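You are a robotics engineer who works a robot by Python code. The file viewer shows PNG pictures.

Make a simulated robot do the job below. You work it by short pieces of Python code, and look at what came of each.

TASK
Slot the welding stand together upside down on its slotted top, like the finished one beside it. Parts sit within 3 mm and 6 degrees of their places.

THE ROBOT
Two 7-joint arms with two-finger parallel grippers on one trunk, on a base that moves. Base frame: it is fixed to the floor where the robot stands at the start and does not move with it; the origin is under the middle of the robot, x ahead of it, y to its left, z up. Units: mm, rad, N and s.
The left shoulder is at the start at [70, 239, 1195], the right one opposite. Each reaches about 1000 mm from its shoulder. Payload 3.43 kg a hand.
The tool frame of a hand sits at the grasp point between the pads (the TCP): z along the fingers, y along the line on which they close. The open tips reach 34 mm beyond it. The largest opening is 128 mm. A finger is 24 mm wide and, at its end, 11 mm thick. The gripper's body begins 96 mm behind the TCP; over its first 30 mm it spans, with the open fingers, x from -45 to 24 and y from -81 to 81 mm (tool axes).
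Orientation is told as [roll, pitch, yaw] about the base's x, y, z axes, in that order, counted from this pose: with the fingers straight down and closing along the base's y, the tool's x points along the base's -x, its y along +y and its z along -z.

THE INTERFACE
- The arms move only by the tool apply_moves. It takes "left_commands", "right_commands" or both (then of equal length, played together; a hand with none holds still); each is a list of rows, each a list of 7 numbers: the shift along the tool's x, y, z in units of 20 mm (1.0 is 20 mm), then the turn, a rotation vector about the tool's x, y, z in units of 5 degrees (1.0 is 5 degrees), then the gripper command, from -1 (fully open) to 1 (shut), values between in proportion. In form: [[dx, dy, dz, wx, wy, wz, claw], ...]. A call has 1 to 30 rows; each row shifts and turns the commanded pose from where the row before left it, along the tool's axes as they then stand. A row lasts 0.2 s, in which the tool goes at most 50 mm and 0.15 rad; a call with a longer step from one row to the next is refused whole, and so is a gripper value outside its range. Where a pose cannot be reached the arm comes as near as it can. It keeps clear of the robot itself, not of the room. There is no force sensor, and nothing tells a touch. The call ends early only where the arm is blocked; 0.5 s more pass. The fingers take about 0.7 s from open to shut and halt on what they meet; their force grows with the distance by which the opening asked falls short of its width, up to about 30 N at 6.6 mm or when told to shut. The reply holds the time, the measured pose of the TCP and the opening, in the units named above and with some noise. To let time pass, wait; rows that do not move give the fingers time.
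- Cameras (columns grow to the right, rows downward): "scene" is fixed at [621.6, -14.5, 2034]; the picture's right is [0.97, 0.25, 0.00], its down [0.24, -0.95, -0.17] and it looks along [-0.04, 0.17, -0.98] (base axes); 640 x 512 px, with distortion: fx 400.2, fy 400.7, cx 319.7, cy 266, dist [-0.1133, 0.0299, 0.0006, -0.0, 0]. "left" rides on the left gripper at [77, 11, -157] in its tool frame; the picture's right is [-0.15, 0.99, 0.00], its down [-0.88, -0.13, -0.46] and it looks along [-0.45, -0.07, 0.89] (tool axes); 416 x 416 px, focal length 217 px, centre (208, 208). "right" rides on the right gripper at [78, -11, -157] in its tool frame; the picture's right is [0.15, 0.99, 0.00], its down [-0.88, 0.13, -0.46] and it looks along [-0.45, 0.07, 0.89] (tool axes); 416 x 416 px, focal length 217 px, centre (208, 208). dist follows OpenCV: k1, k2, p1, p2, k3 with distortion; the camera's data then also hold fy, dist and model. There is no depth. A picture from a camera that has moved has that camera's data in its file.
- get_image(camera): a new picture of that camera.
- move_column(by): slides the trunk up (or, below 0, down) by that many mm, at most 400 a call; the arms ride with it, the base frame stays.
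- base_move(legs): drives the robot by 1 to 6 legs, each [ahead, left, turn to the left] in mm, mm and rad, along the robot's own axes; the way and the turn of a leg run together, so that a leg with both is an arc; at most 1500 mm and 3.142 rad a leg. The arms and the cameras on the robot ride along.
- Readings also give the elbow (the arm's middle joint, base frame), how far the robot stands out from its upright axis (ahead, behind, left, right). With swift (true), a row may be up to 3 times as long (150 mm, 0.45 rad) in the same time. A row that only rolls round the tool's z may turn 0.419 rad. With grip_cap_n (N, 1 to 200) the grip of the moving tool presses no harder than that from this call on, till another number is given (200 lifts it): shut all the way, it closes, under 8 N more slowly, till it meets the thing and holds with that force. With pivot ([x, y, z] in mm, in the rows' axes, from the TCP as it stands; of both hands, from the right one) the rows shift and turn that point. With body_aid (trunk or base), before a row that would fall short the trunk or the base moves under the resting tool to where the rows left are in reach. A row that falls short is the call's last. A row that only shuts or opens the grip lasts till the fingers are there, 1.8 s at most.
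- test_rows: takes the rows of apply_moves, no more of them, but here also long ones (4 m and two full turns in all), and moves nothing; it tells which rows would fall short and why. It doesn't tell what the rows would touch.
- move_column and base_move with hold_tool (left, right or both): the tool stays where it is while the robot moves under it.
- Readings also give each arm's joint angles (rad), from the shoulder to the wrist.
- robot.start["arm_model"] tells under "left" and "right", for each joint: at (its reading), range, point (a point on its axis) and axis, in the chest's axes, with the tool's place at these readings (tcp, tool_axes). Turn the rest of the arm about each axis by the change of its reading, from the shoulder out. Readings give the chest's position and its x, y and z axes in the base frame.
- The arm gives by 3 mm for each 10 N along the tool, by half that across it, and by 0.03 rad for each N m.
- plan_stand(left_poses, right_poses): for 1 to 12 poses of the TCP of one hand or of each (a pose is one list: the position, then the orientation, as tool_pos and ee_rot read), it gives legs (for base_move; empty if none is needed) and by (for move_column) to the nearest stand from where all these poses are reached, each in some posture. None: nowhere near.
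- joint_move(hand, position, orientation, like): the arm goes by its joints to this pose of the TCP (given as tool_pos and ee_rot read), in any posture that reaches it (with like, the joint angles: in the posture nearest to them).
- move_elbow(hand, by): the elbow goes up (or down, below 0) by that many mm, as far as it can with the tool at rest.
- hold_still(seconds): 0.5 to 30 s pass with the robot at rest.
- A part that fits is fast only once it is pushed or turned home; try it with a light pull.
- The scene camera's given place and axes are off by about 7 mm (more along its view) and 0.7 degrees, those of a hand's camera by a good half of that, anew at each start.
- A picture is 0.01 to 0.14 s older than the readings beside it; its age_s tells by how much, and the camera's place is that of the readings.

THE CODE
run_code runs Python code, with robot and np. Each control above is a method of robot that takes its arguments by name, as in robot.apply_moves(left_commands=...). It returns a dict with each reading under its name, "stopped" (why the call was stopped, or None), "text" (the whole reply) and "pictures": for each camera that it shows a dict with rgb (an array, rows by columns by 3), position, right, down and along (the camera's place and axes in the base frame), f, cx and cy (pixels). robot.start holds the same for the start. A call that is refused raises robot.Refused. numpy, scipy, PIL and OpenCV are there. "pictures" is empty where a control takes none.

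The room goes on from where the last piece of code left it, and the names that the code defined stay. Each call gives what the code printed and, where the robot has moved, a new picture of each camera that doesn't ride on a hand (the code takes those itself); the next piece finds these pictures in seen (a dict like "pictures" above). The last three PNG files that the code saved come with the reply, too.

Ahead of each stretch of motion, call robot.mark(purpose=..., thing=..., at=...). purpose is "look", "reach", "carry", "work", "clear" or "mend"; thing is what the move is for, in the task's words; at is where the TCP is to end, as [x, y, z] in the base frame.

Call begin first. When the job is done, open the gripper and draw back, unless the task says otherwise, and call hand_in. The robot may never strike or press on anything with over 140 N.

Request:
begin()

```text
The code runs in /workdir/runs/start0.
time_s: 0.0
left_tool_pos: [447.1, 517.8, 1099.0]
left_ee_rot: [0.001, 0.0, 0.001]
left_width: 128.1
left_joint angles: [-0.162, 1.948, 0.248, 1.962, 1.941, -1.494, 0.457]
left_elbow: [127.3, 634.3, 1352.5]
right_tool_pos: [360.5, 28.9, 1138.8]
right_ee_rot: [0.0, 0.001, 0.0]
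right_width: 128.3
right_joint angles: [2.41, 0.182, -1.852, 2.142, -0.862, 1.11, -1.475]
right_elbow: [361.1, -286.8, 1506.0]
trunk travel left (down, up): [-675.0, 265.0]
robot x, y, heading: [-1.7, -2.3, 0.002]
stands out: [499.0, 299.0, 721.0, 362.0]
chest position: [3.5, 2.1, 1194.5]
chest axes: [[1.0, 0.0, -0.0028], [0.0, 1.0, -0.002], [0.0028, 0.002, 1.0]]
at 0 s; pictures: scene
```

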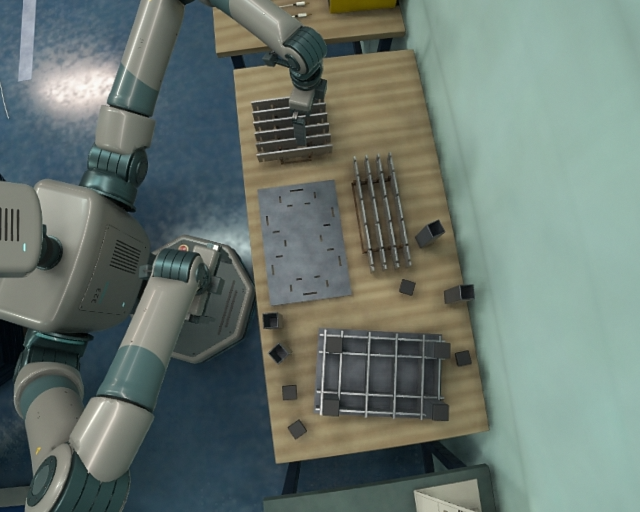

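```python
from PIL import Image
import cv2, json
print(robot.start.keys())
for k,v in robot.start.items():
    if k not in ('pictures','text'): print(k, v)
p=robot.start['pictures']['scene']
print({k:v for k,v in p.items() if k!='rgb'})
im=Image.fromarray(p['rgb']).crop((220,40,520,480)).resize((1200,1760),Image.BICUBIC); im.save('s.png')
for c in ('left','right'):
    r=robot.get_image(camera=c)
    q=r['pictures'][c]
    print({k:v for k,v in q.items() if k!='rgb'})
    Image.fromarray(q['rgb']).resize((1040,1040),Image.BICUBIC).save(c+'.png')
```

```text
dict_keys(['stopped', 'text', 'time_s', 'left_tool_pos', 'left_ee_rot', 'left_width', 'left_joint angles', 'left_elbow', 'right_tool_pos', 'right_ee_rot', 'right_width', 'right_joint angles', 'right_elbow', 'trunk travel left (down, up)', 'robot x, y, heading', 'stands out', 'chest position', 'chest axes', 'pictures', 'arm_model'])
stopped None
time_s 0.0
left_tool_pos [447.1, 517.8, 1099.0]
left_ee_rot [0.001, 0.0, 0.001]
left_width 128.1
left_joint angles [-0.162, 1.948, 0.248, 1.962, 1.941, -1.494, 0.457]
left_elbow [127.3, 634.3, 1352.5]
right_tool_pos [360.5, 28.9, 1138.8]
right_ee_rot [0.0, 0.001, 0.0]
right_width 128.3
right_joint angles [2.41, 0.182, -1.852, 2.142, -0.862, 1.11, -1.475]
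right_elbow [361.1, -286.8, 1506.0]
trunk travel left (down, up) [-675.0, 265.0]
robot x, y, heading [-1.7, -2.3, 0.002]
stands out [499.0, 299.0, 721.0, 362.0]
chest position [3.5, 2.1, 1194.5]
chest axes [[1.0, 0.0, -0.0028], [0.0, 1.0, -0.002], [0.0028, 0.002, 1.0]]
arm_model {'left': {'at': [-0.16179, 1.94866, 0.24749, 1.96192, 1.94063, -1.494, 0.45693], 'range': [[-1.15192, 2.96706], [-0.40143, 2.56563], [-2.56563, 2.56563], [0.03491, 2.51327], [-2.86234, 2.86234], [-2.00713, 2.00713], [-3.00197, 3.00197]], 'point': [[66.6, 160.9, 0.9], [66.6, 237.1, 1.0], [74.1, 356.4, 48.1], [124.1, 632.0, 160.2], [234.7, 611.7, 164.2], [439.8, 511.5, 147.3], [440.1, 511.7, 92.3]], 'axis': [[0.0, -1.0, -0.002], [0.9874, 0.0003, -0.1582], [-0.0584, -0.9287, -0.3661], [0.0993, 0.3595, -0.9278], [-0.8961, 0.4377, 0.0737], [-0.4393, -0.8983, -0.0055], [-0.0052, -0.0036, 1.0]], 'slides': [False, False, False, False, False, False, False], 'tcp': [441.0, 512.4, -88.7], 'tool_axes': [[-1.0, -0.002, -0.0052], [-0.0021, 1.0, 0.0036], [0.0052, 0.0036, -1.0]]}, 'right': {'at': [2.41013, 0.18117, -1.85162, 2.14187, -0.86149, 1.1109, -1.47515], 'range': [[-1.15192, 2.96706], [-0.40143, 2.56563], [-2.56563, 2.56563], [0.03491, 2.51327], [-2.86234, 2.86234], [-2.00713, 2.00713], [-3.00197, 3.00197]], 'point': [[66.6, -165.7, 0.2], [66.6, -241.8, 0.1], [150.8, -265.2, 94.3], [357.7, -288.8, 312.6], [372.4, -180.9, 284.2], [353.4, 23.6, 183.1], [353.7, 23.8, 128.1]], 'axis': [[0.0, -1.0, -0.002], [0.7461, 0.0013, -0.6658], [0.6549, -0.1816, 0.7335], [-0.6836, 0.2712, 0.6776], [-0.0831, 0.8934, -0.4415], [-0.9955, -0.0951, -0.005], [0.0047, 0.0031, -1.0]], 'slides': [False, False, False, False, False, False, False], 'tcp': [354.5, 24.4, -52.9], 'tool_axes': [[-1.0, 0.0003, -0.0047], [0.0003, 1.0, 0.0031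], [0.0047, 0.0031, -1.0]]}}
{'position': array([ 621.6,  -14.5, 2034. ]), 'right': array([0.9692, 0.2461, 0.    ]), 'down': array([ 0.2424, -0.9546, -0.1733]), 'along': array([-0.0426,  0.1679, -0.9849]), 'f': 400.2, 'cx': 319.7, 'cy': 266.0, 'fy': 400.7, 'dist': array([-0.1133,  0.0299,  0.0006, -0.    ,  0.    ]), 'model': 'radial', 'age_s': 0.033}
{'position': array([ 370. ,  526.9, 1256.9]), 'right': array([ 1.435e-01,  9.896e-01, -4.000e-04]), 'down': array([ 0.8811, -0.1275,  0.4555]), 'along': array([ 0.4507, -0.0657, -0.8903]), 'f': 217.2, 'cx': 208.0, 'cy': 208.0, 'age_s': 0.025}
{'position': array([ 283.9,   18.9, 1298.1]), 'right': array([-0.1455,  0.9894, -0.0012]), 'down': array([0.8807, 0.13  , 0.4554]), 'along': array([ 0.4507,  0.0652, -0.8903]), 'f': 217.2, 'cx': 208.0, 'cy': 208.0, 'age_s': 0.046}
at 0 s; pictures: s.png, left.png, right.png
```

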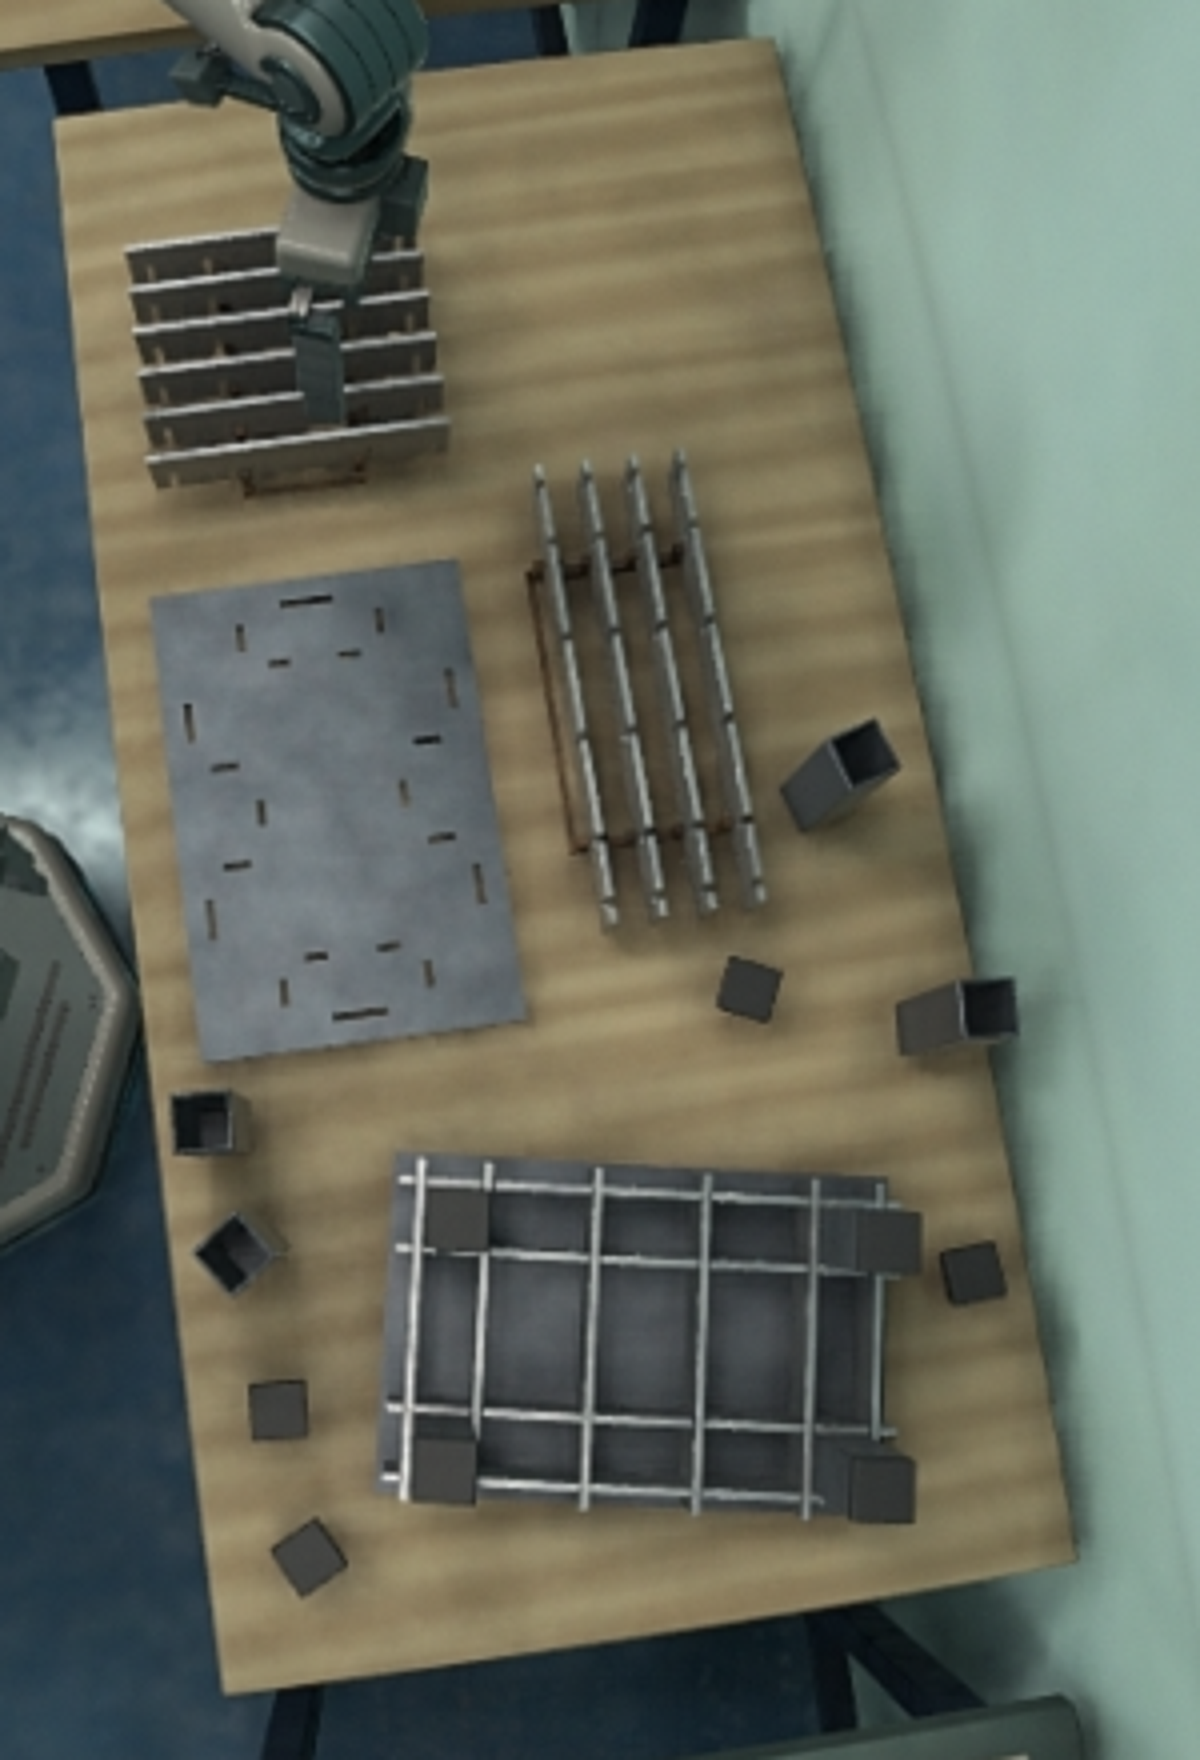

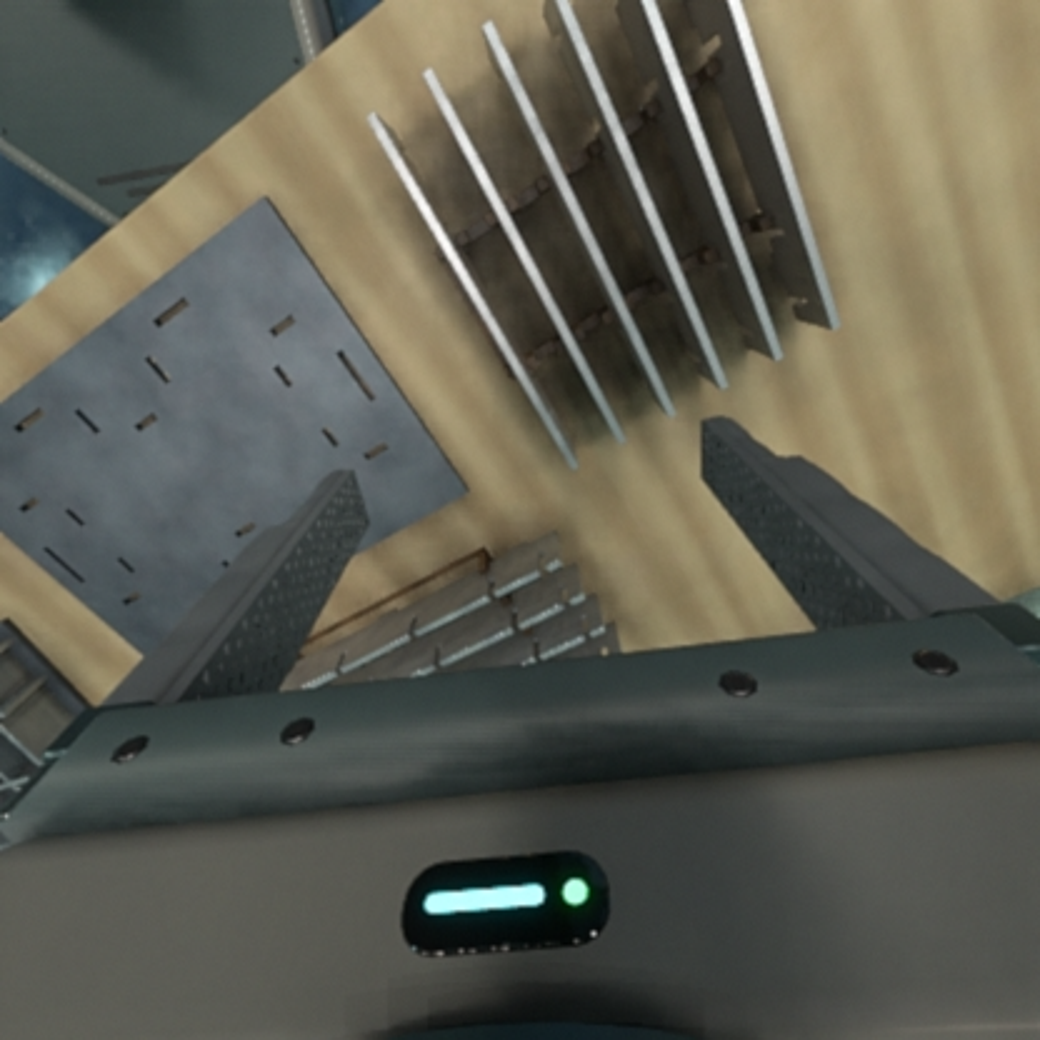

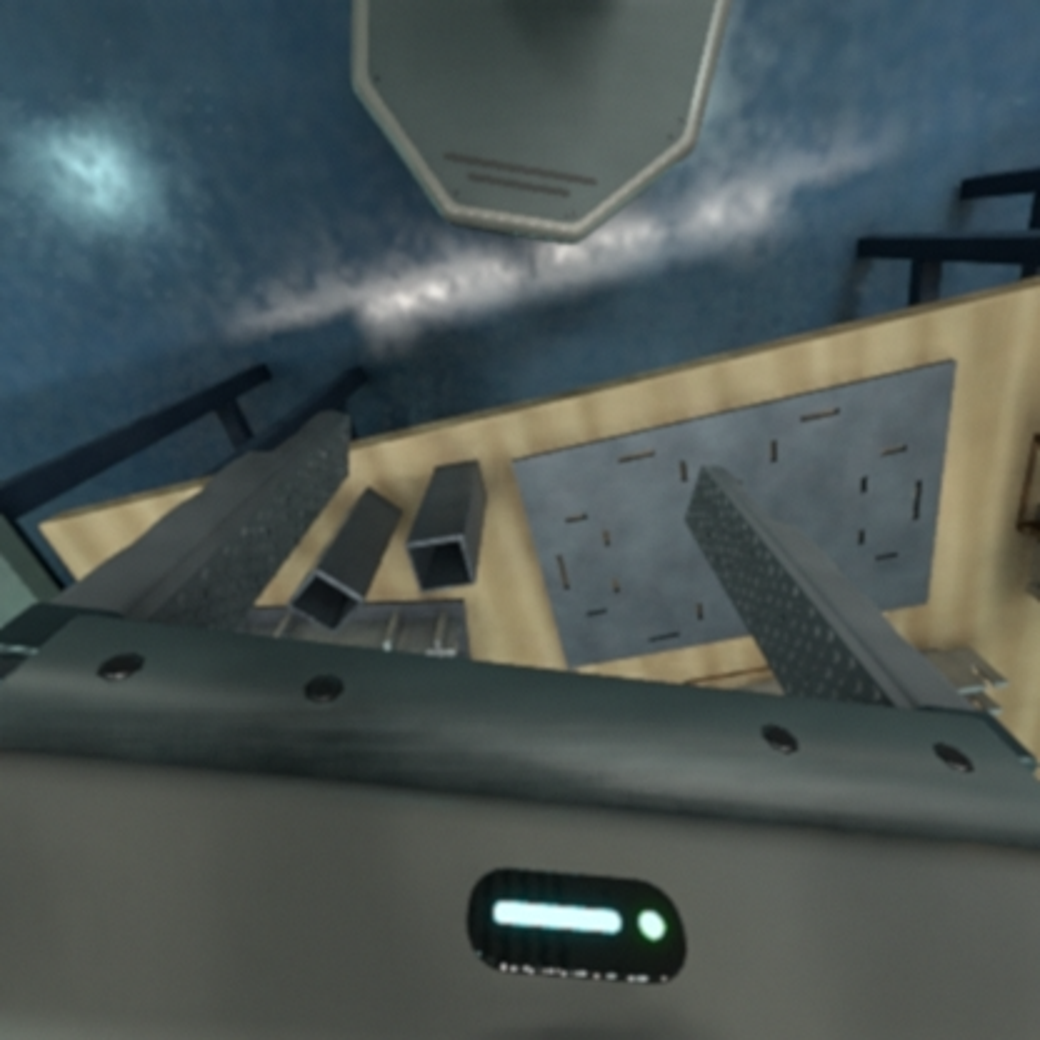

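```python
import time
def grab(c,n=6):
    ims=[];ps=[]
    for i in range(n):
        r=robot.get_image(camera=c); q=r['pictures'][c]; ims.append(q['rgb'].astype(np.float32)); ps.append(q)
    o=dict(ps[-1]); o['rgb']=np.mean(ims,0)
    for k in ('position','right','down','along'): o[k]=np.mean([p[k] for p in ps],0)
    o['cam']=c; o['r']={k:v for k,v in r.items() if k not in('pictures','text')}
    return o
t=time.time()
S0=grab('scene',16); L0=grab('left',10); R0=grab('right',10)
print(time.time()-t, S0['r'])
def crop(p,box,s,name,gain=1.0,gamma=1.0,grid=0):
    a=p['rgb'] if isinstance(p,dict) else p
    x0,y0,x1,y1=box
    c=a[y0:y1,x0:x1].astype(np.float32)
    c=cv2.resize(c,None,fx=s,fy=s,interpolation=cv2.INTER_CUBIC)
    c=np.clip(255*(np.clip(c*gain,0,255)/255)**gamma,0,255).astype(np.uint8).copy()
    if grid:
        for x in range((x0//grid+1)*grid,x1,grid):
            X=int((x-x0+.5)*s); cv2.line(c,(X,0),(X,8),(255,255,0),1); cv2.putText(c,str(x),(X-12,20),0,0.4,(255,255,0),1)
        for y in range((y0//grid+1)*grid,y1,grid):
            Y=int((y-y0+.5)*s); cv2.line(c,(0,Y),(8,Y),(255,255,0),1); cv2.putText(c,str(y),(10,Y+4),0,0.4,(255,255,0),1)
    if name: Image.fromarray(c).save(name)
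    return c
crop(S0,(300,315,480,435),7,'a.png',gamma=0.7,grid=10)
crop(S0,(245,85,425,315),6,'b.png',gamma=0.8,grid=10)
crop(L0,(100,0,350,290),5,'c.png',gamma=0.7,grid=10)
```

```text
11.640361309051514 {'stopped': None, 'taken': ''}
at 0 s; pictures: a.png, b.png, c.png
```

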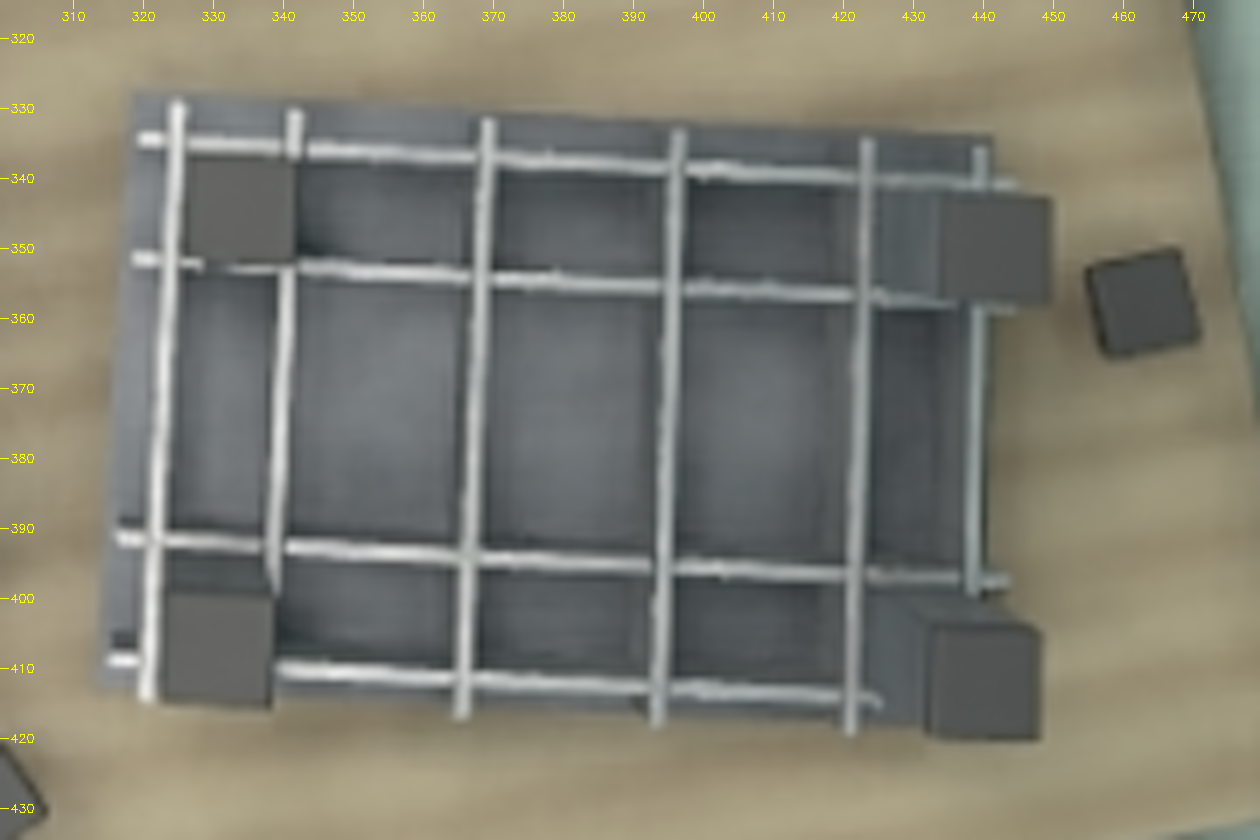

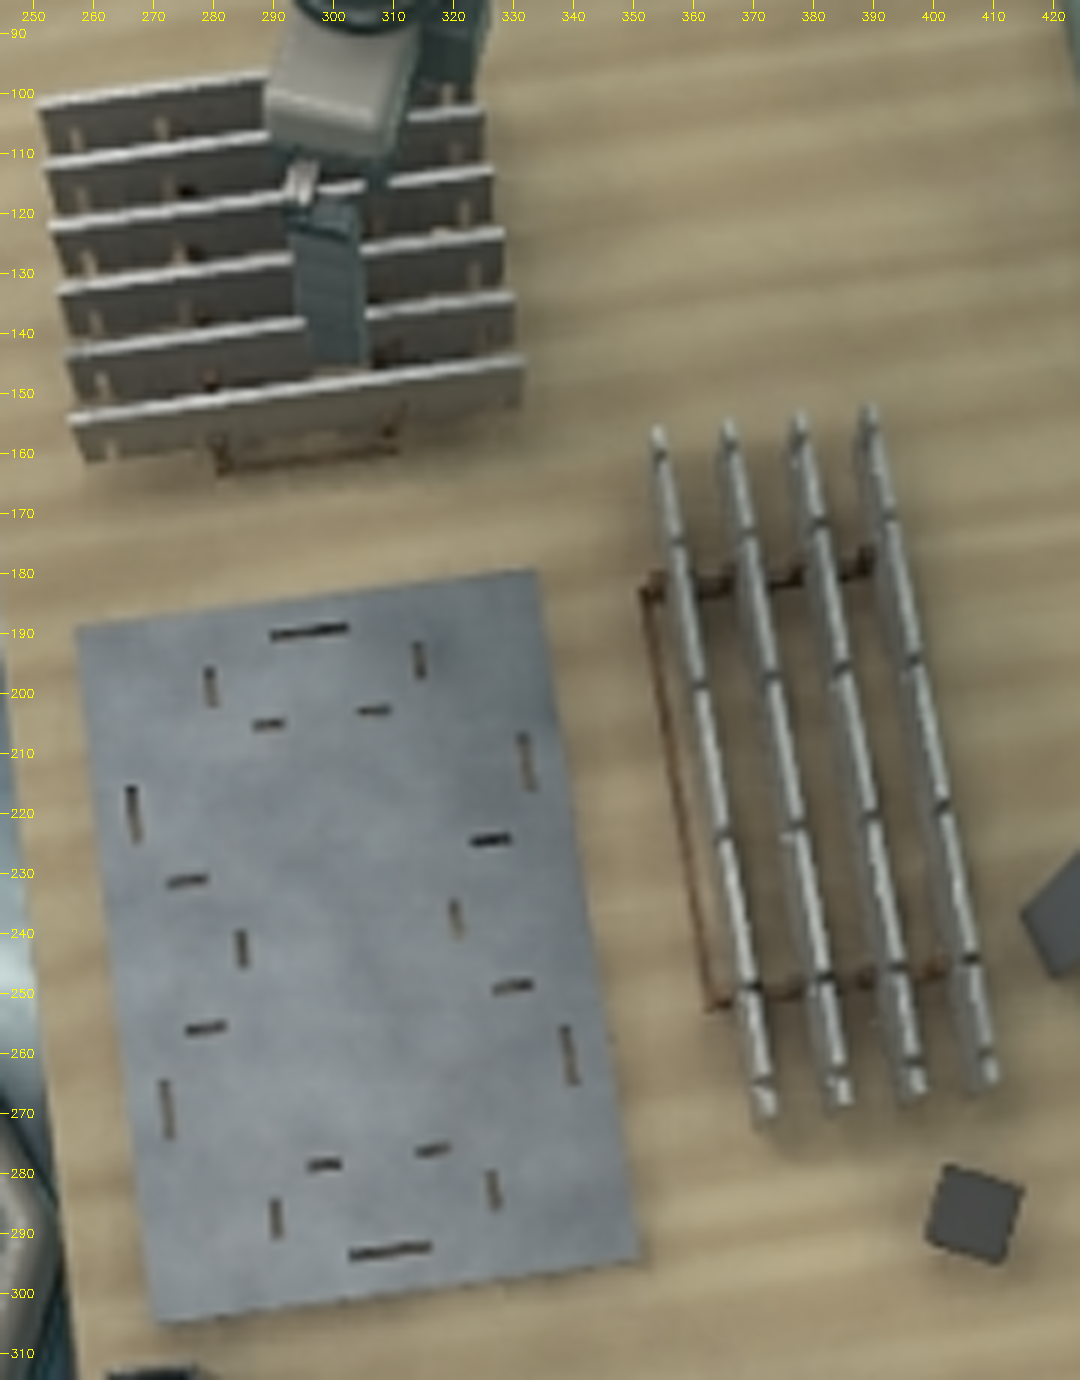

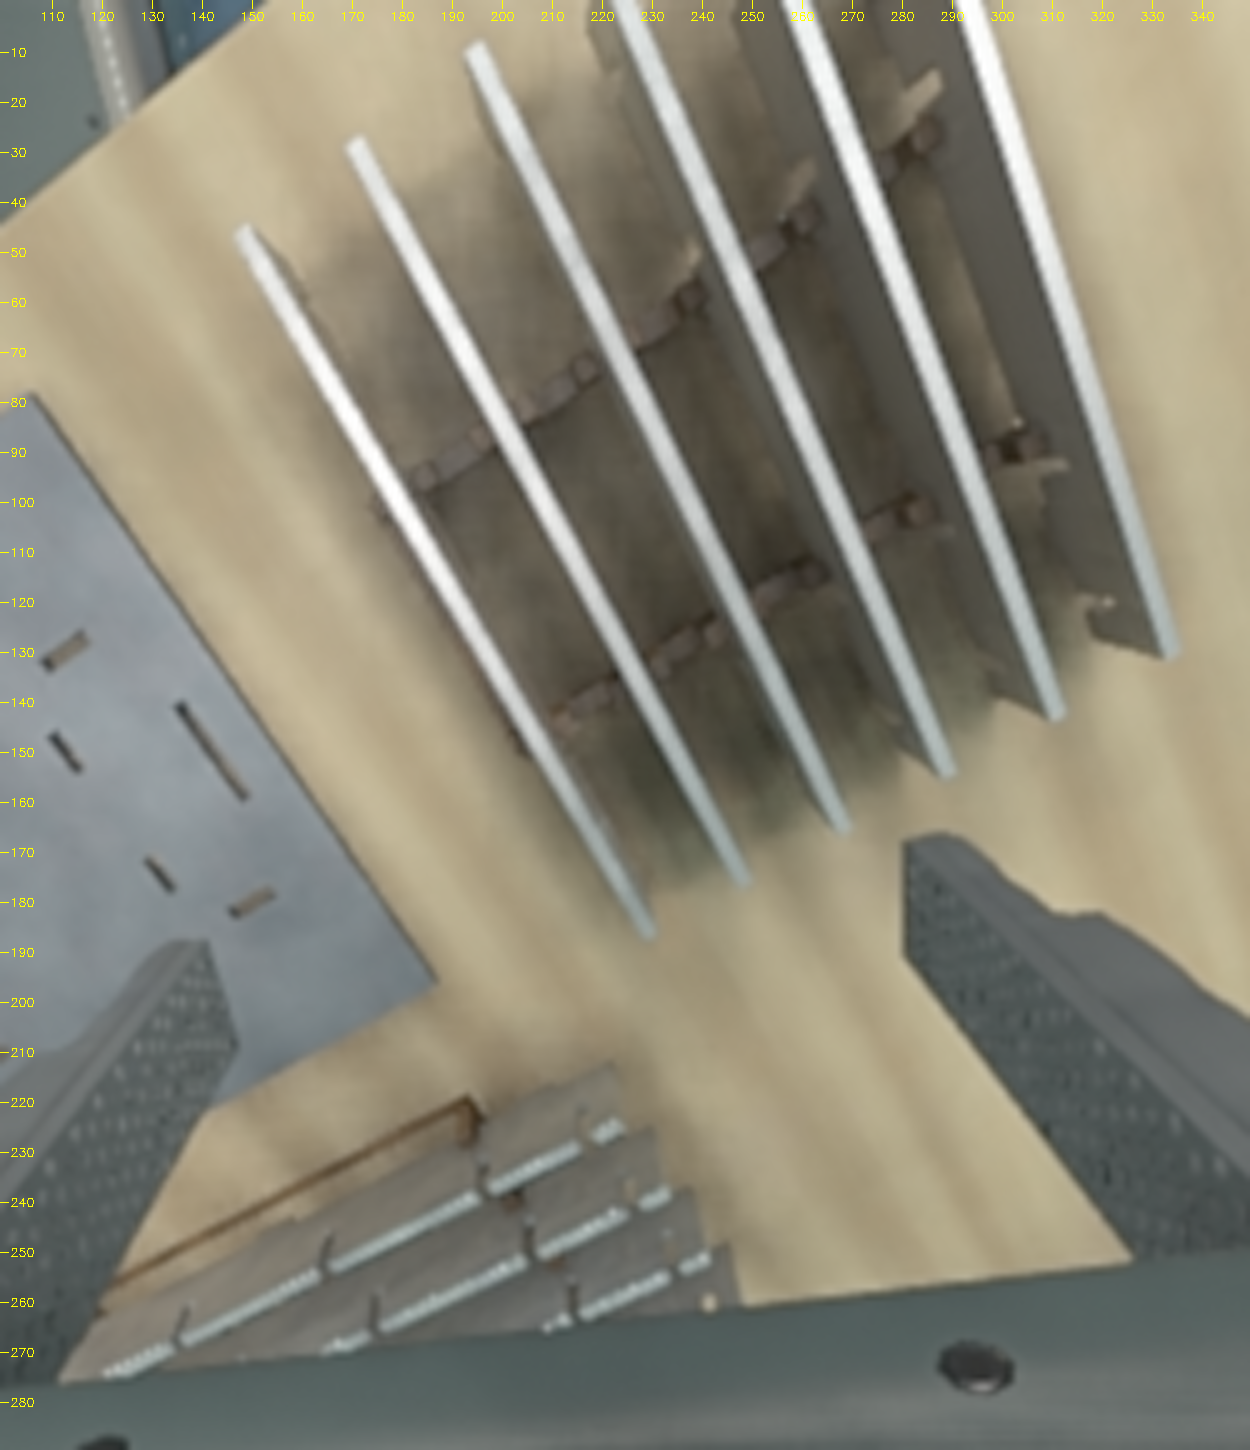

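```python
from scipy.spatial.transform import Rotation as Rot
from scipy.optimize import least_squares
def camR(p):
    R=np.array([p['right'],p['down'],p['along']]).T
    U,_,V=np.linalg.svd(R); return U@V
CORR={'scene':np.zeros(6),'left':np.zeros(6),'right':np.zeros(6)}
def campose(p,corr=None):
    c=CORR[p['cam']] if corr is None else corr
    R=camR(p); return np.array(p['position'])+R@c[:3], R@Rot.from_rotvec(c[3:6]).as_matrix()
def proj(p,X,corr=None):
    t,R=campose(p,corr); X=np.asarray(X,float); Y=(X-t)@R
    x=Y[...,0]/Y[...,2]; y=Y[...,1]/Y[...,2]
    if 'dist' in p:
        k1,k2,p1,p2,k3=p['dist']; r2=x*x+y*y; s=1+k1*r2+k2*r2**2+k3*r2**3
        x,y=x*s+2*p1*x*y+p2*(r2+2*x*x), y*s+p1*(r2+2*y*y)+2*p2*x*y
        return np.stack([p['f']*x+p['cx'],p.get('fy',p['f'])*y+p['cy']],-1)
    return np.stack([p['f']*x+p['cx']-.5,p['f']*y+p['cy']-.5],-1)
def ray(p,uv,corr=None):
    t,R=campose(p,corr); uv=np.asarray(uv,float).reshape(-1,2)
    if 'dist' in p:
        K=np.array([[p['f'],0,p['cx']],[0,p['fy'],p['cy']],[0,0,1]])
        n=cv2.undistortPointsIter(uv.reshape(-1,1,2),K,np.array(p['dist']),None,None,(3,50,1e-9)).reshape(-1,2)
    else: n=(uv-[p['cx']-.5,p['cy']-.5])/p['f']
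    d=np.c_[n,np.ones(len(n))]@R.T
    return t,d/np.linalg.norm(d,axis=1,keepdims=True)
def onz(p,uv,z,corr=None):
    t,d=ray(p,uv,corr); return (t+d*((z-t[2])/d[:,2:3])).squeeze()
def tri(obs):
    A=np.zeros((3,3));b=np.zeros(3)
    for p,uv in obs:
        t,d=ray(p,uv); d=d[0]; M=np.eye(3)-np.outer(d,d); A+=M;b+=M@t
    X=np.linalg.solve(A,b); return X,[np.round(proj(p,X)-uv,1) for p,uv in obs]
np.set_printoptions(precision=2,suppress=True,linewidth=160)
print(tri([(S0,(296,189.8)),(L0,(142,150)),(R0,(917/2.5-.5,499/2.5-.5))]))
print(tri([(L0,(142,150)),(R0,(917/2.5-.5,499/2.5-.5))]))
print(tri([(S0,(309.5,293)),(L0,(64/2.5-.5,564/2.5-.5)),(R0,(563/2.5-.5,572/2.5-.5))]))
print(tri([(L0,(64/2.5-.5,564/2.5-.5)),(R0,(563/2.5-.5,572/2.5-.5))]))
print(tri([(S0,(257,189)),(L0,(106,78.5)),(R0,(953/2.5-.5,360/2.5-.5))]))
crop(L0,(0,70,200,280),6,'a.png',gamma=0.8,grid=10)
crop(R0,(195,130,395,280),6,'b.png',gamma=0.8,grid=10)
```

```text
(array([437.84, 398.66, 858.13]), [array([-0.9,  0.3]), array([ 1. , -0.7]), array([-0.6,  1.5])])
(array([436.19, 397.39, 859.23]), [array([-0.1, -1.3]), array([-0.5,  1. ])])
(array([559.68, 100.32, 854.39]), [array([-0.5, -0. ]), array([ 0.7, -0. ]), array([-0.2,  0.5])])
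(array([558.29, 100.44, 855.5 ]), [array([ 0. , -0.3]), array([-0.1,  0.3])])
(array([319.81, 372.12, 855.52]), [array([-0.6,  0.6]), array([ 0.6, -1.5]), array([-0.4,  1.8])])
at 0 s; pictures: a.png, b.png
```

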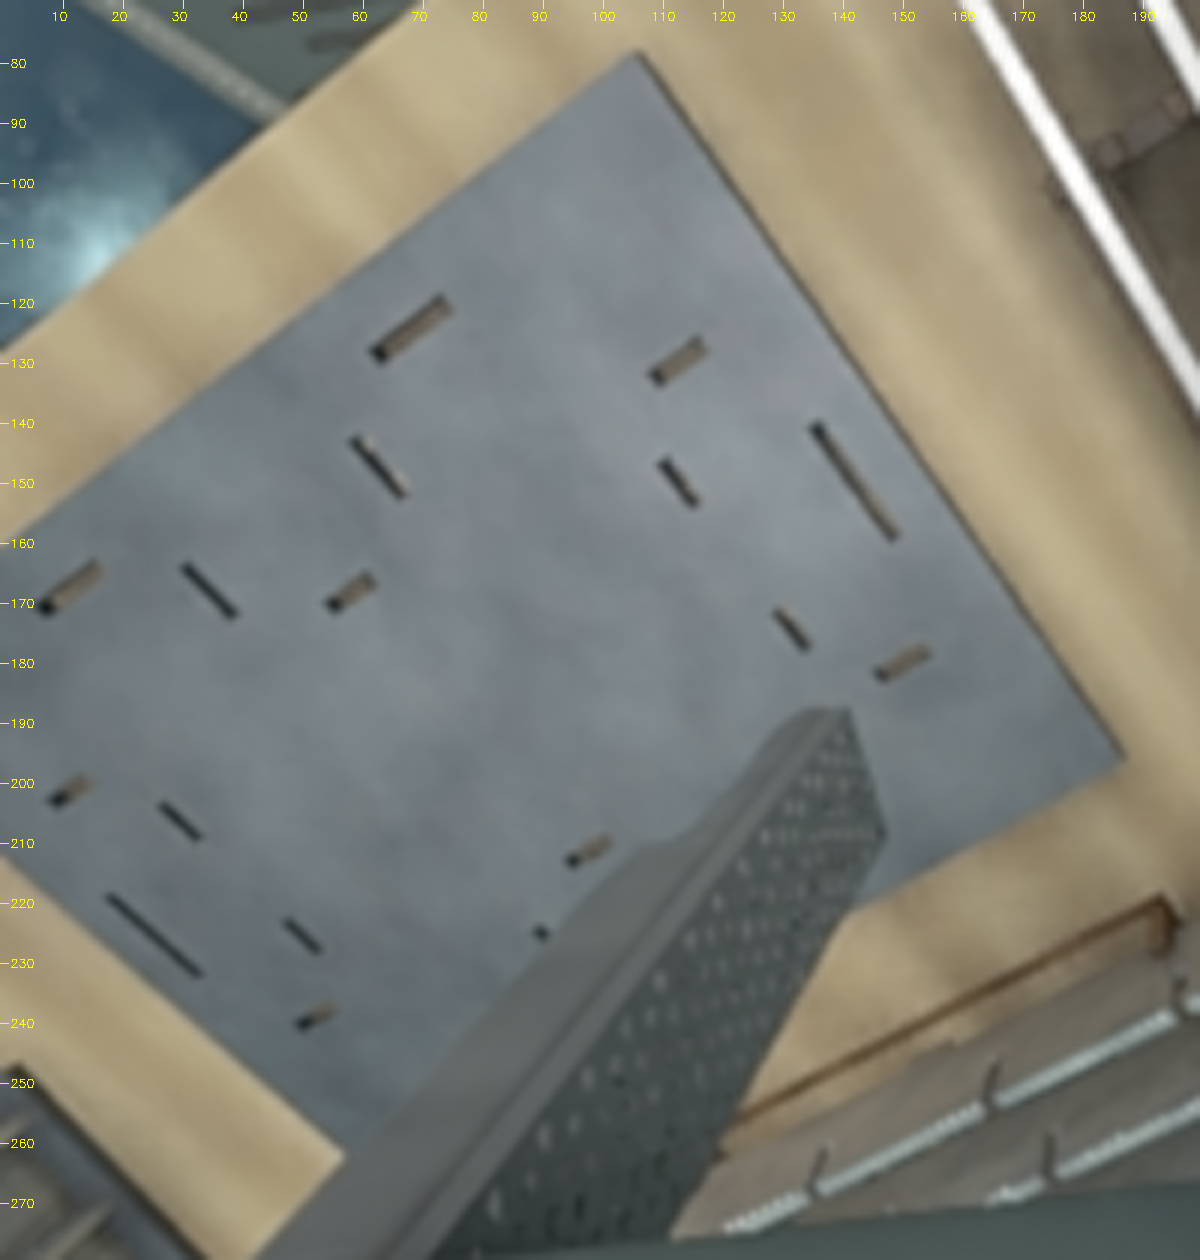

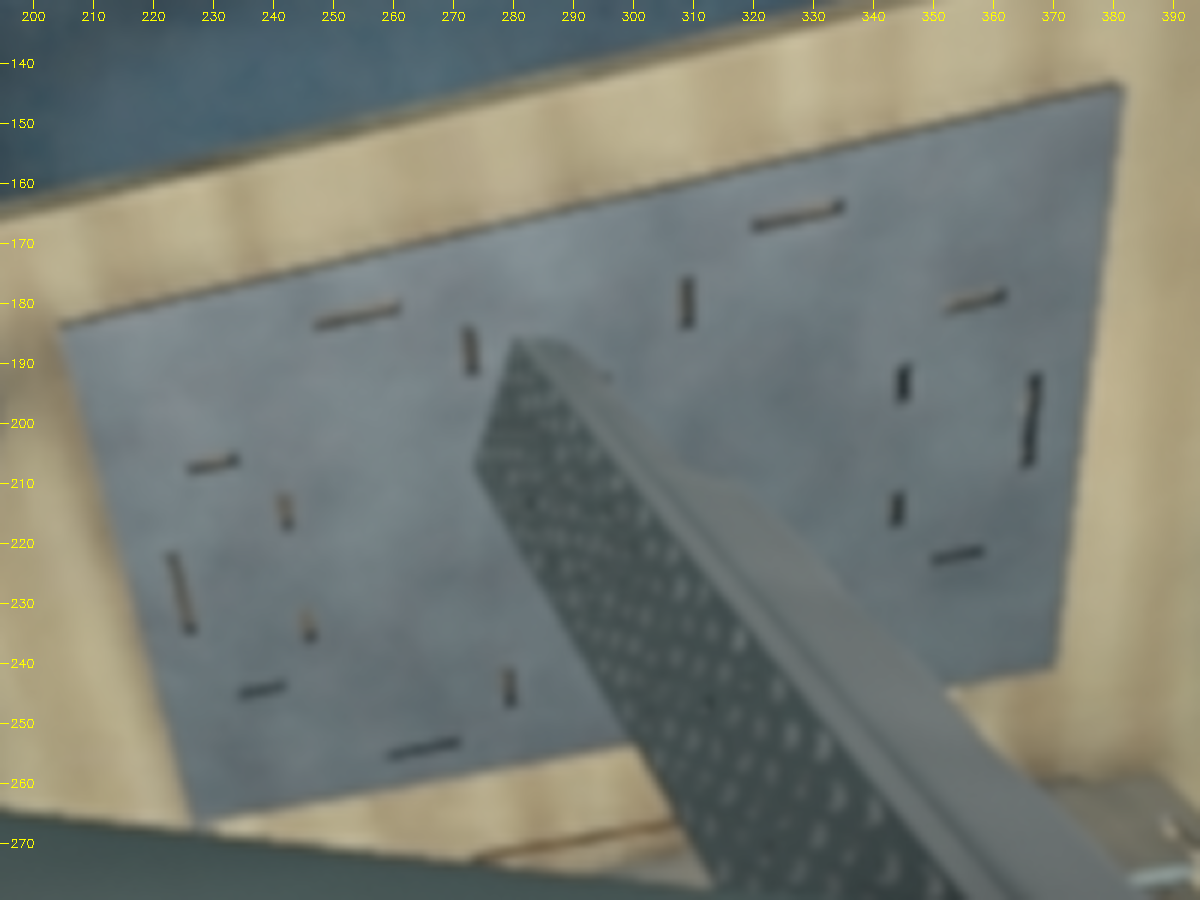

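```python
def rectify(p,O,ex,ey,xr,yr,s,name=None,gamma=0.8,gain=1.0,grid=20,ret=False):
    xs=np.arange(xr[0],xr[1],1/s)+.5/s; ys=np.arange(yr[1],yr[0],-1/s)-.5/s
    X,Y=np.meshgrid(xs,ys)
    P=np.asarray(O,float)+X[...,None]*np.asarray(ex,float)+Y[...,None]*np.asarray(ey,float)
    uv=proj(p,P).astype(np.float32)
    t,R=campose(p); bad=((P-t)@R[:,2])<=0; uv[bad]=-100
    a=cv2.remap(p['rgb'].astype(np.float32),uv[...,0],uv[...,1],cv2.INTER_CUBIC)
    if ret: return a
    c=np.clip(255*(np.clip(a*gain,0,255)/255)**gamma,0,255).astype(np.uint8).copy()
    if grid:
        for x in range(int(np.ceil(xr[0]/grid))*grid,int(xr[1]),grid):
            Xp=int((x-xr[0])*s); cv2.line(c,(Xp,0),(Xp,8),(255,255,0),1); cv2.putText(c,str(x),(Xp-12,20),0,0.4,(255,255,0),1)
            for y in range(int(np.ceil(yr[0]/grid))*grid,int(yr[1]),grid):
                cv2.circle(c,(Xp,int((yr[1]-y)*s)),1,(255,255,0),-1)
        for y in range(int(np.ceil(yr[0]/grid))*grid,int(yr[1]),grid):
            Yp=int((yr[1]-y)*s); cv2.line(c,(0,Yp),(8,Yp),(255,255,0),1); cv2.putText(c,str(y),(10,Yp+4),0,0.4,(255,255,0),1)
    if name: Image.fromarray(c).save(name)
    return c
A=onz(S0,(296,189.8),856);B=onz(S0,(309.5,293),856); print(A,B,np.linalg.norm(A-B))
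O=(A+B)/2; eu=(A-B)/np.linalg.norm(A-B); ev=np.array([eu[1],-eu[0],0]); print(O,np.degrees(np.arctan2(ev[1],ev[0])))
ims=[rectify(p,O,ev,eu,(-130,130),(-195,195),2.5) for p in (S0,L0,R0)]
Image.fromarray(np.hstack(ims)).save('a.png')
rectify(S0,O,ev,eu,(-200,560),(-700,560),1.2,'b.png',grid=50);
```

```text
[440.14 401.   856.  ] [561.31 100.52 856.  ] 323.99096266228605
[500.72 250.76 856.  ] 21.9637575638412
at 0 s; pictures: a.png, b.png
```

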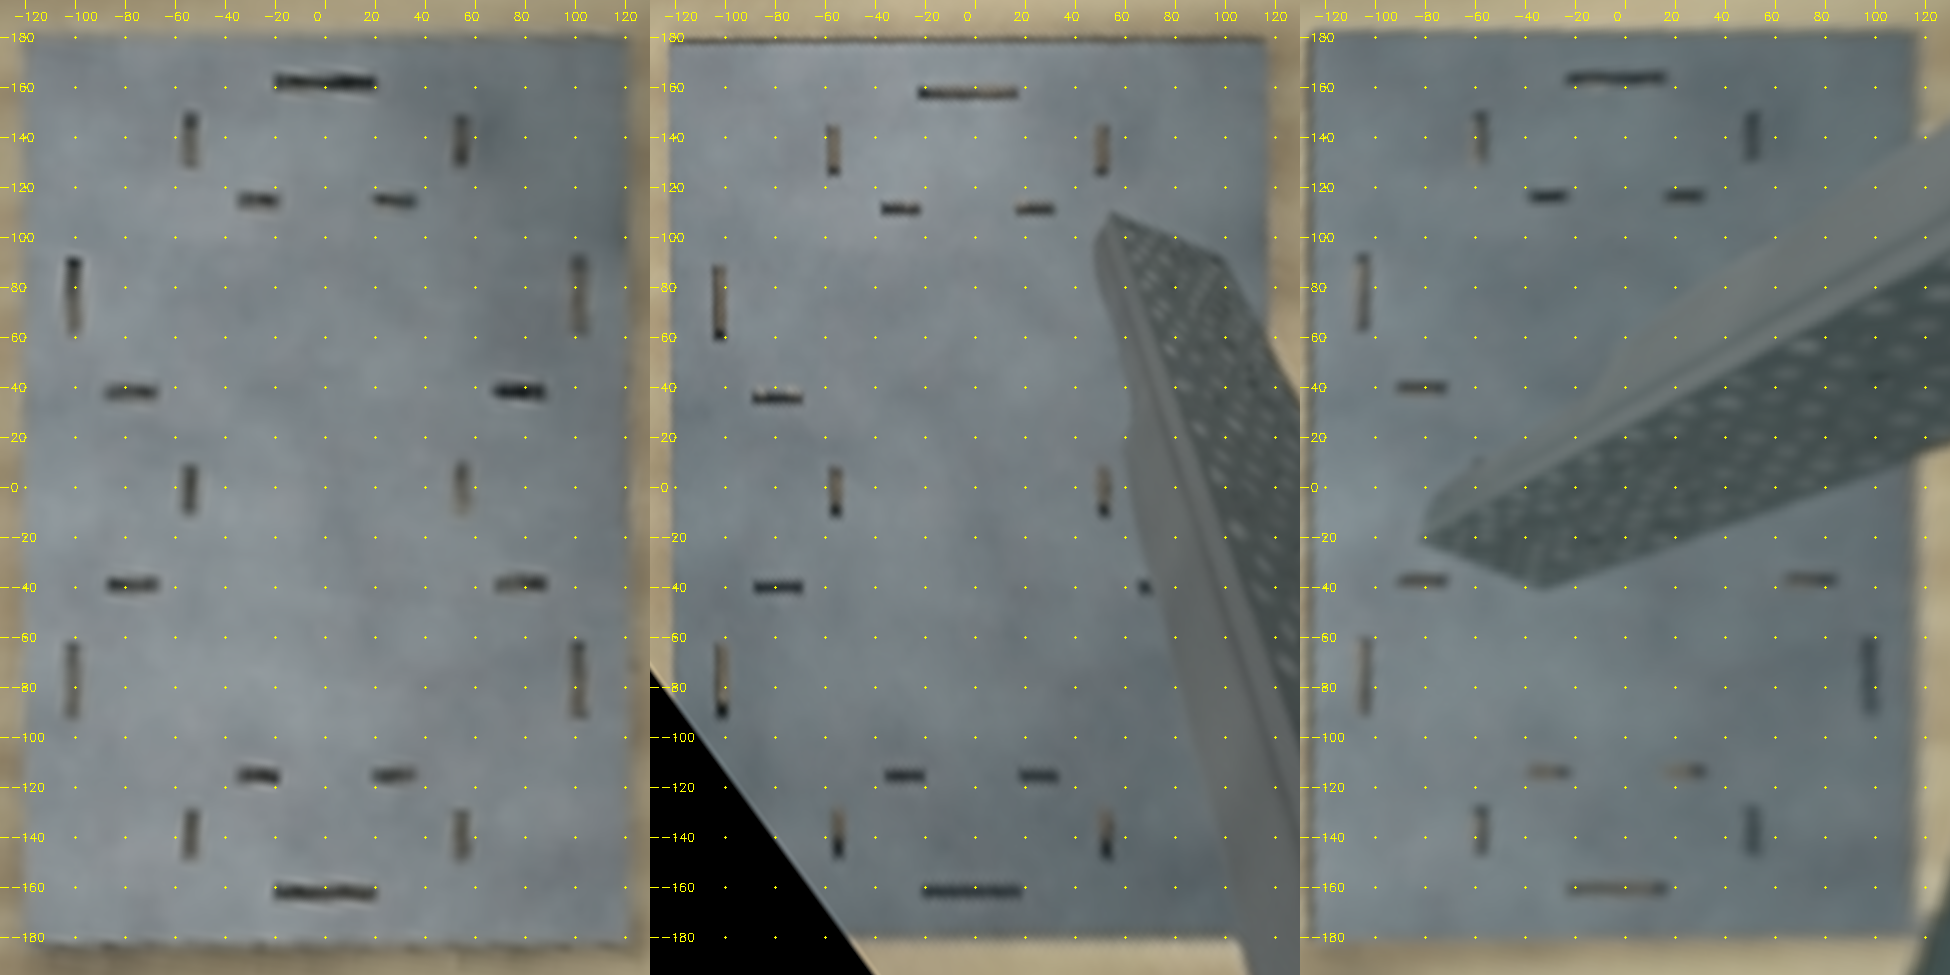

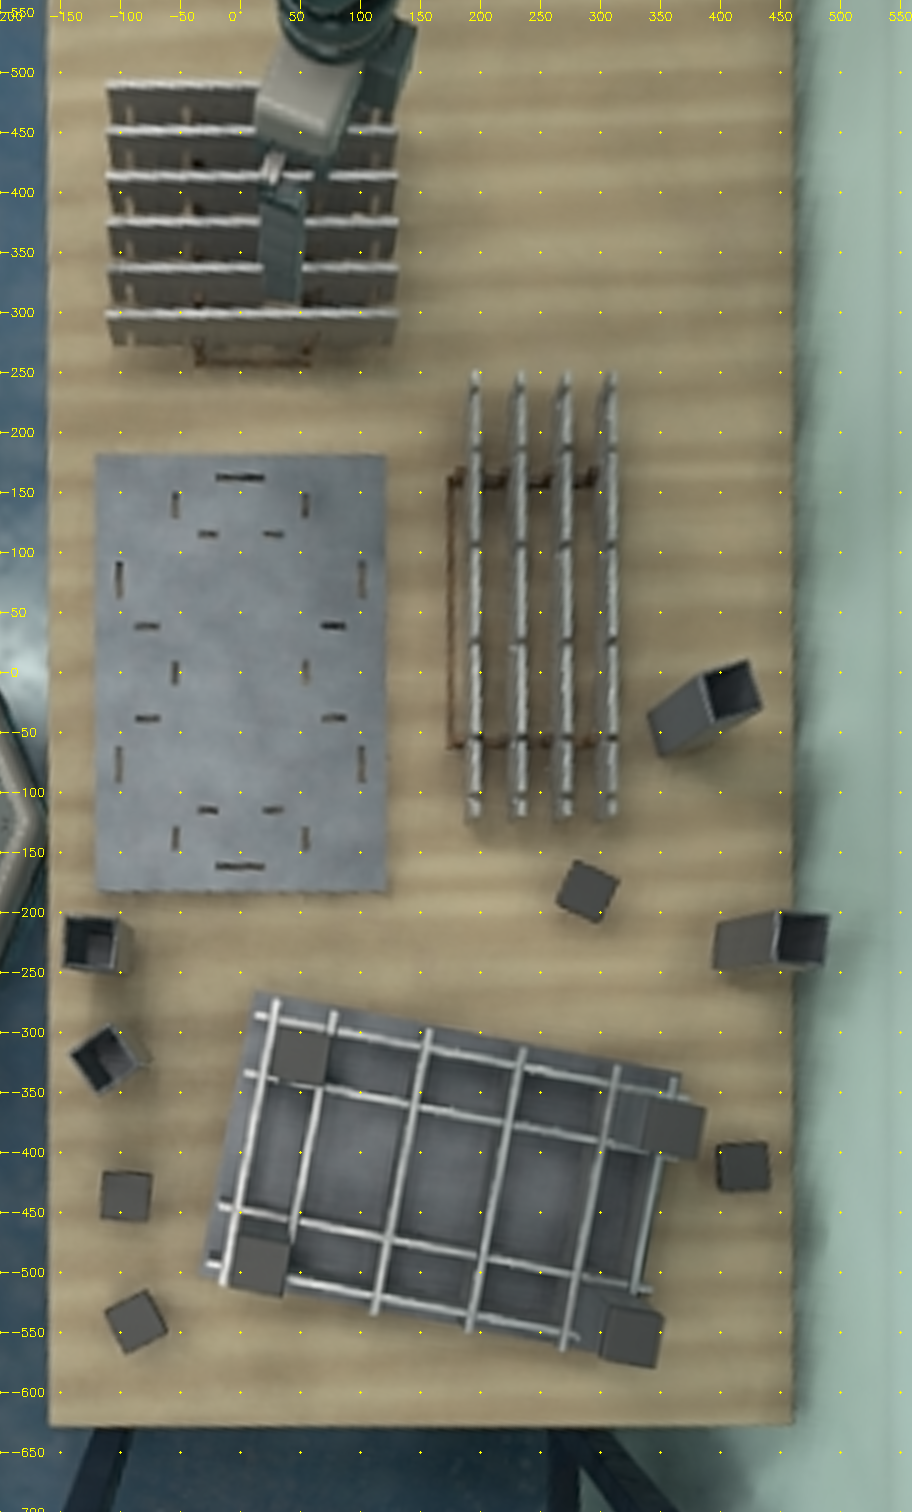

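```python
P=[];Rr=[]
for i in range(8):
    r=robot.get_image(camera='left'); q=r['pictures']['left']; P.append(q['position']); Rr.append(q['along'])
print(r['text']); print(np.array(P)); print(np.array(Rr)*1000)
def pf(X): 
    X=np.asarray(X,float)-O; return np.stack([X@ev,X@eu,X[...,2]+O[2]],-1)
def wf(v,u,z): return np.array([O[0],O[1],0])+v*ev+u*eu+np.array([0,0,z])
# short rib tops
for s,l in [((256,154.7),(148.5,45.5)),((331.5,144.6),(229.5,187)),((255,143.7),(170.7,28)),((330,134),(248.5,176.5)),((254,133),(194.5,8.5)),((328.3,123.5),(268.3,166)),((325,103),(310.7,143.5))]:
    X,e=tri([(S0,s),(L0,l)]); print(pf(X),e)
for s,l in [((353.8,155.5),(224,224.5)),((365.8,154.5),(233,238)),((377.6,153),(241.5,251.5)),((357.3,174.5),(196.5,237.5)),((361,198.5),(165,253.5)),((365,223.5),(135,268))]:
    X,e=tri([(S0,s),(L0,l)]); print(pf(X),e)
crop(R0,(100,170,220,270),10,'a.png',gamma=0.7,grid=10)
crop(S0,(255,300,315,445),10,'b.png',gamma=0.7,grid=10)
crop(S0,(390,205,485,375),8,'c.png',gamma=0.7,grid=10);
```

```text
taken
[[ 370.   526.9 1256.9]
 [ 370.   526.9 1256.9]
 [ 370.   526.9 1256.9]
 [ 370.   526.9 1256.9]
 [ 370.   526.9 1256.9]
 [ 370.   526.9 1256.9]
 [ 370.   526.9 1256.9]
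 [ 370.   526.9 1256.9]]
[[ 450.7  -65.7 -890.3]
 [ 450.7  -65.7 -890.3]
 [ 450.7  -65.7 -890.3]
 [ 450.7  -65.7 -890.3]
 [ 450.7  -65.7 -890.3]
 [ 450.7  -65.7 -890.3]
 [ 450.7  -65.7 -890.3]
 [ 450.7  -65.7 -890.3]]
[-106.1   268.59  913.78] [array([-0.1, -0. ]), array([0.1, 0.3])]
[122.63 269.26 911.42] [array([-0.8,  0.6]), array([1.4, 1.1])]
[-105.29  303.32  917.69] [array([-0.1, -0. ]), array([0.1, 0.4])]
[123.01 305.67 909.53] [array([-0.9,  0.8]), array([1.7, 1.2])]
[-104.92  337.88  921.  ] [array([-0.3, -0.1]), array([0.2, 0.9])]
[122.96 341.69 909.44] [array([-0.8,  0.8]), array([1.8, 1.1])]
[123.15 414.19 908.28] [array([-0.7,  1. ]), array([2.3, 0.8])]
[184.85 225.39 909.7 ] [array([-0.7,  0.7]), array([1.3, 0.9])]
[222.36 225.31 906.75] [array([-0.6,  0.7]), array([1.2, 0.8])]
[259.08 225.26 907.99] [array([-0.5,  0.6]), array([1. , 0.6])]
[185.87 164.28 907.06] [array([-0.9,  0.7]), array([1.3, 1. ])]
[185.77  88.39 907.72] [array([-0.6,  0.4]), array([0.8, 0.7])]
[185.49  11.24 907.67] [array([-0.6,  0.4]), array([0.8, 0.6])]
at 0 s; pictures: a.png, b.png, c.png
```

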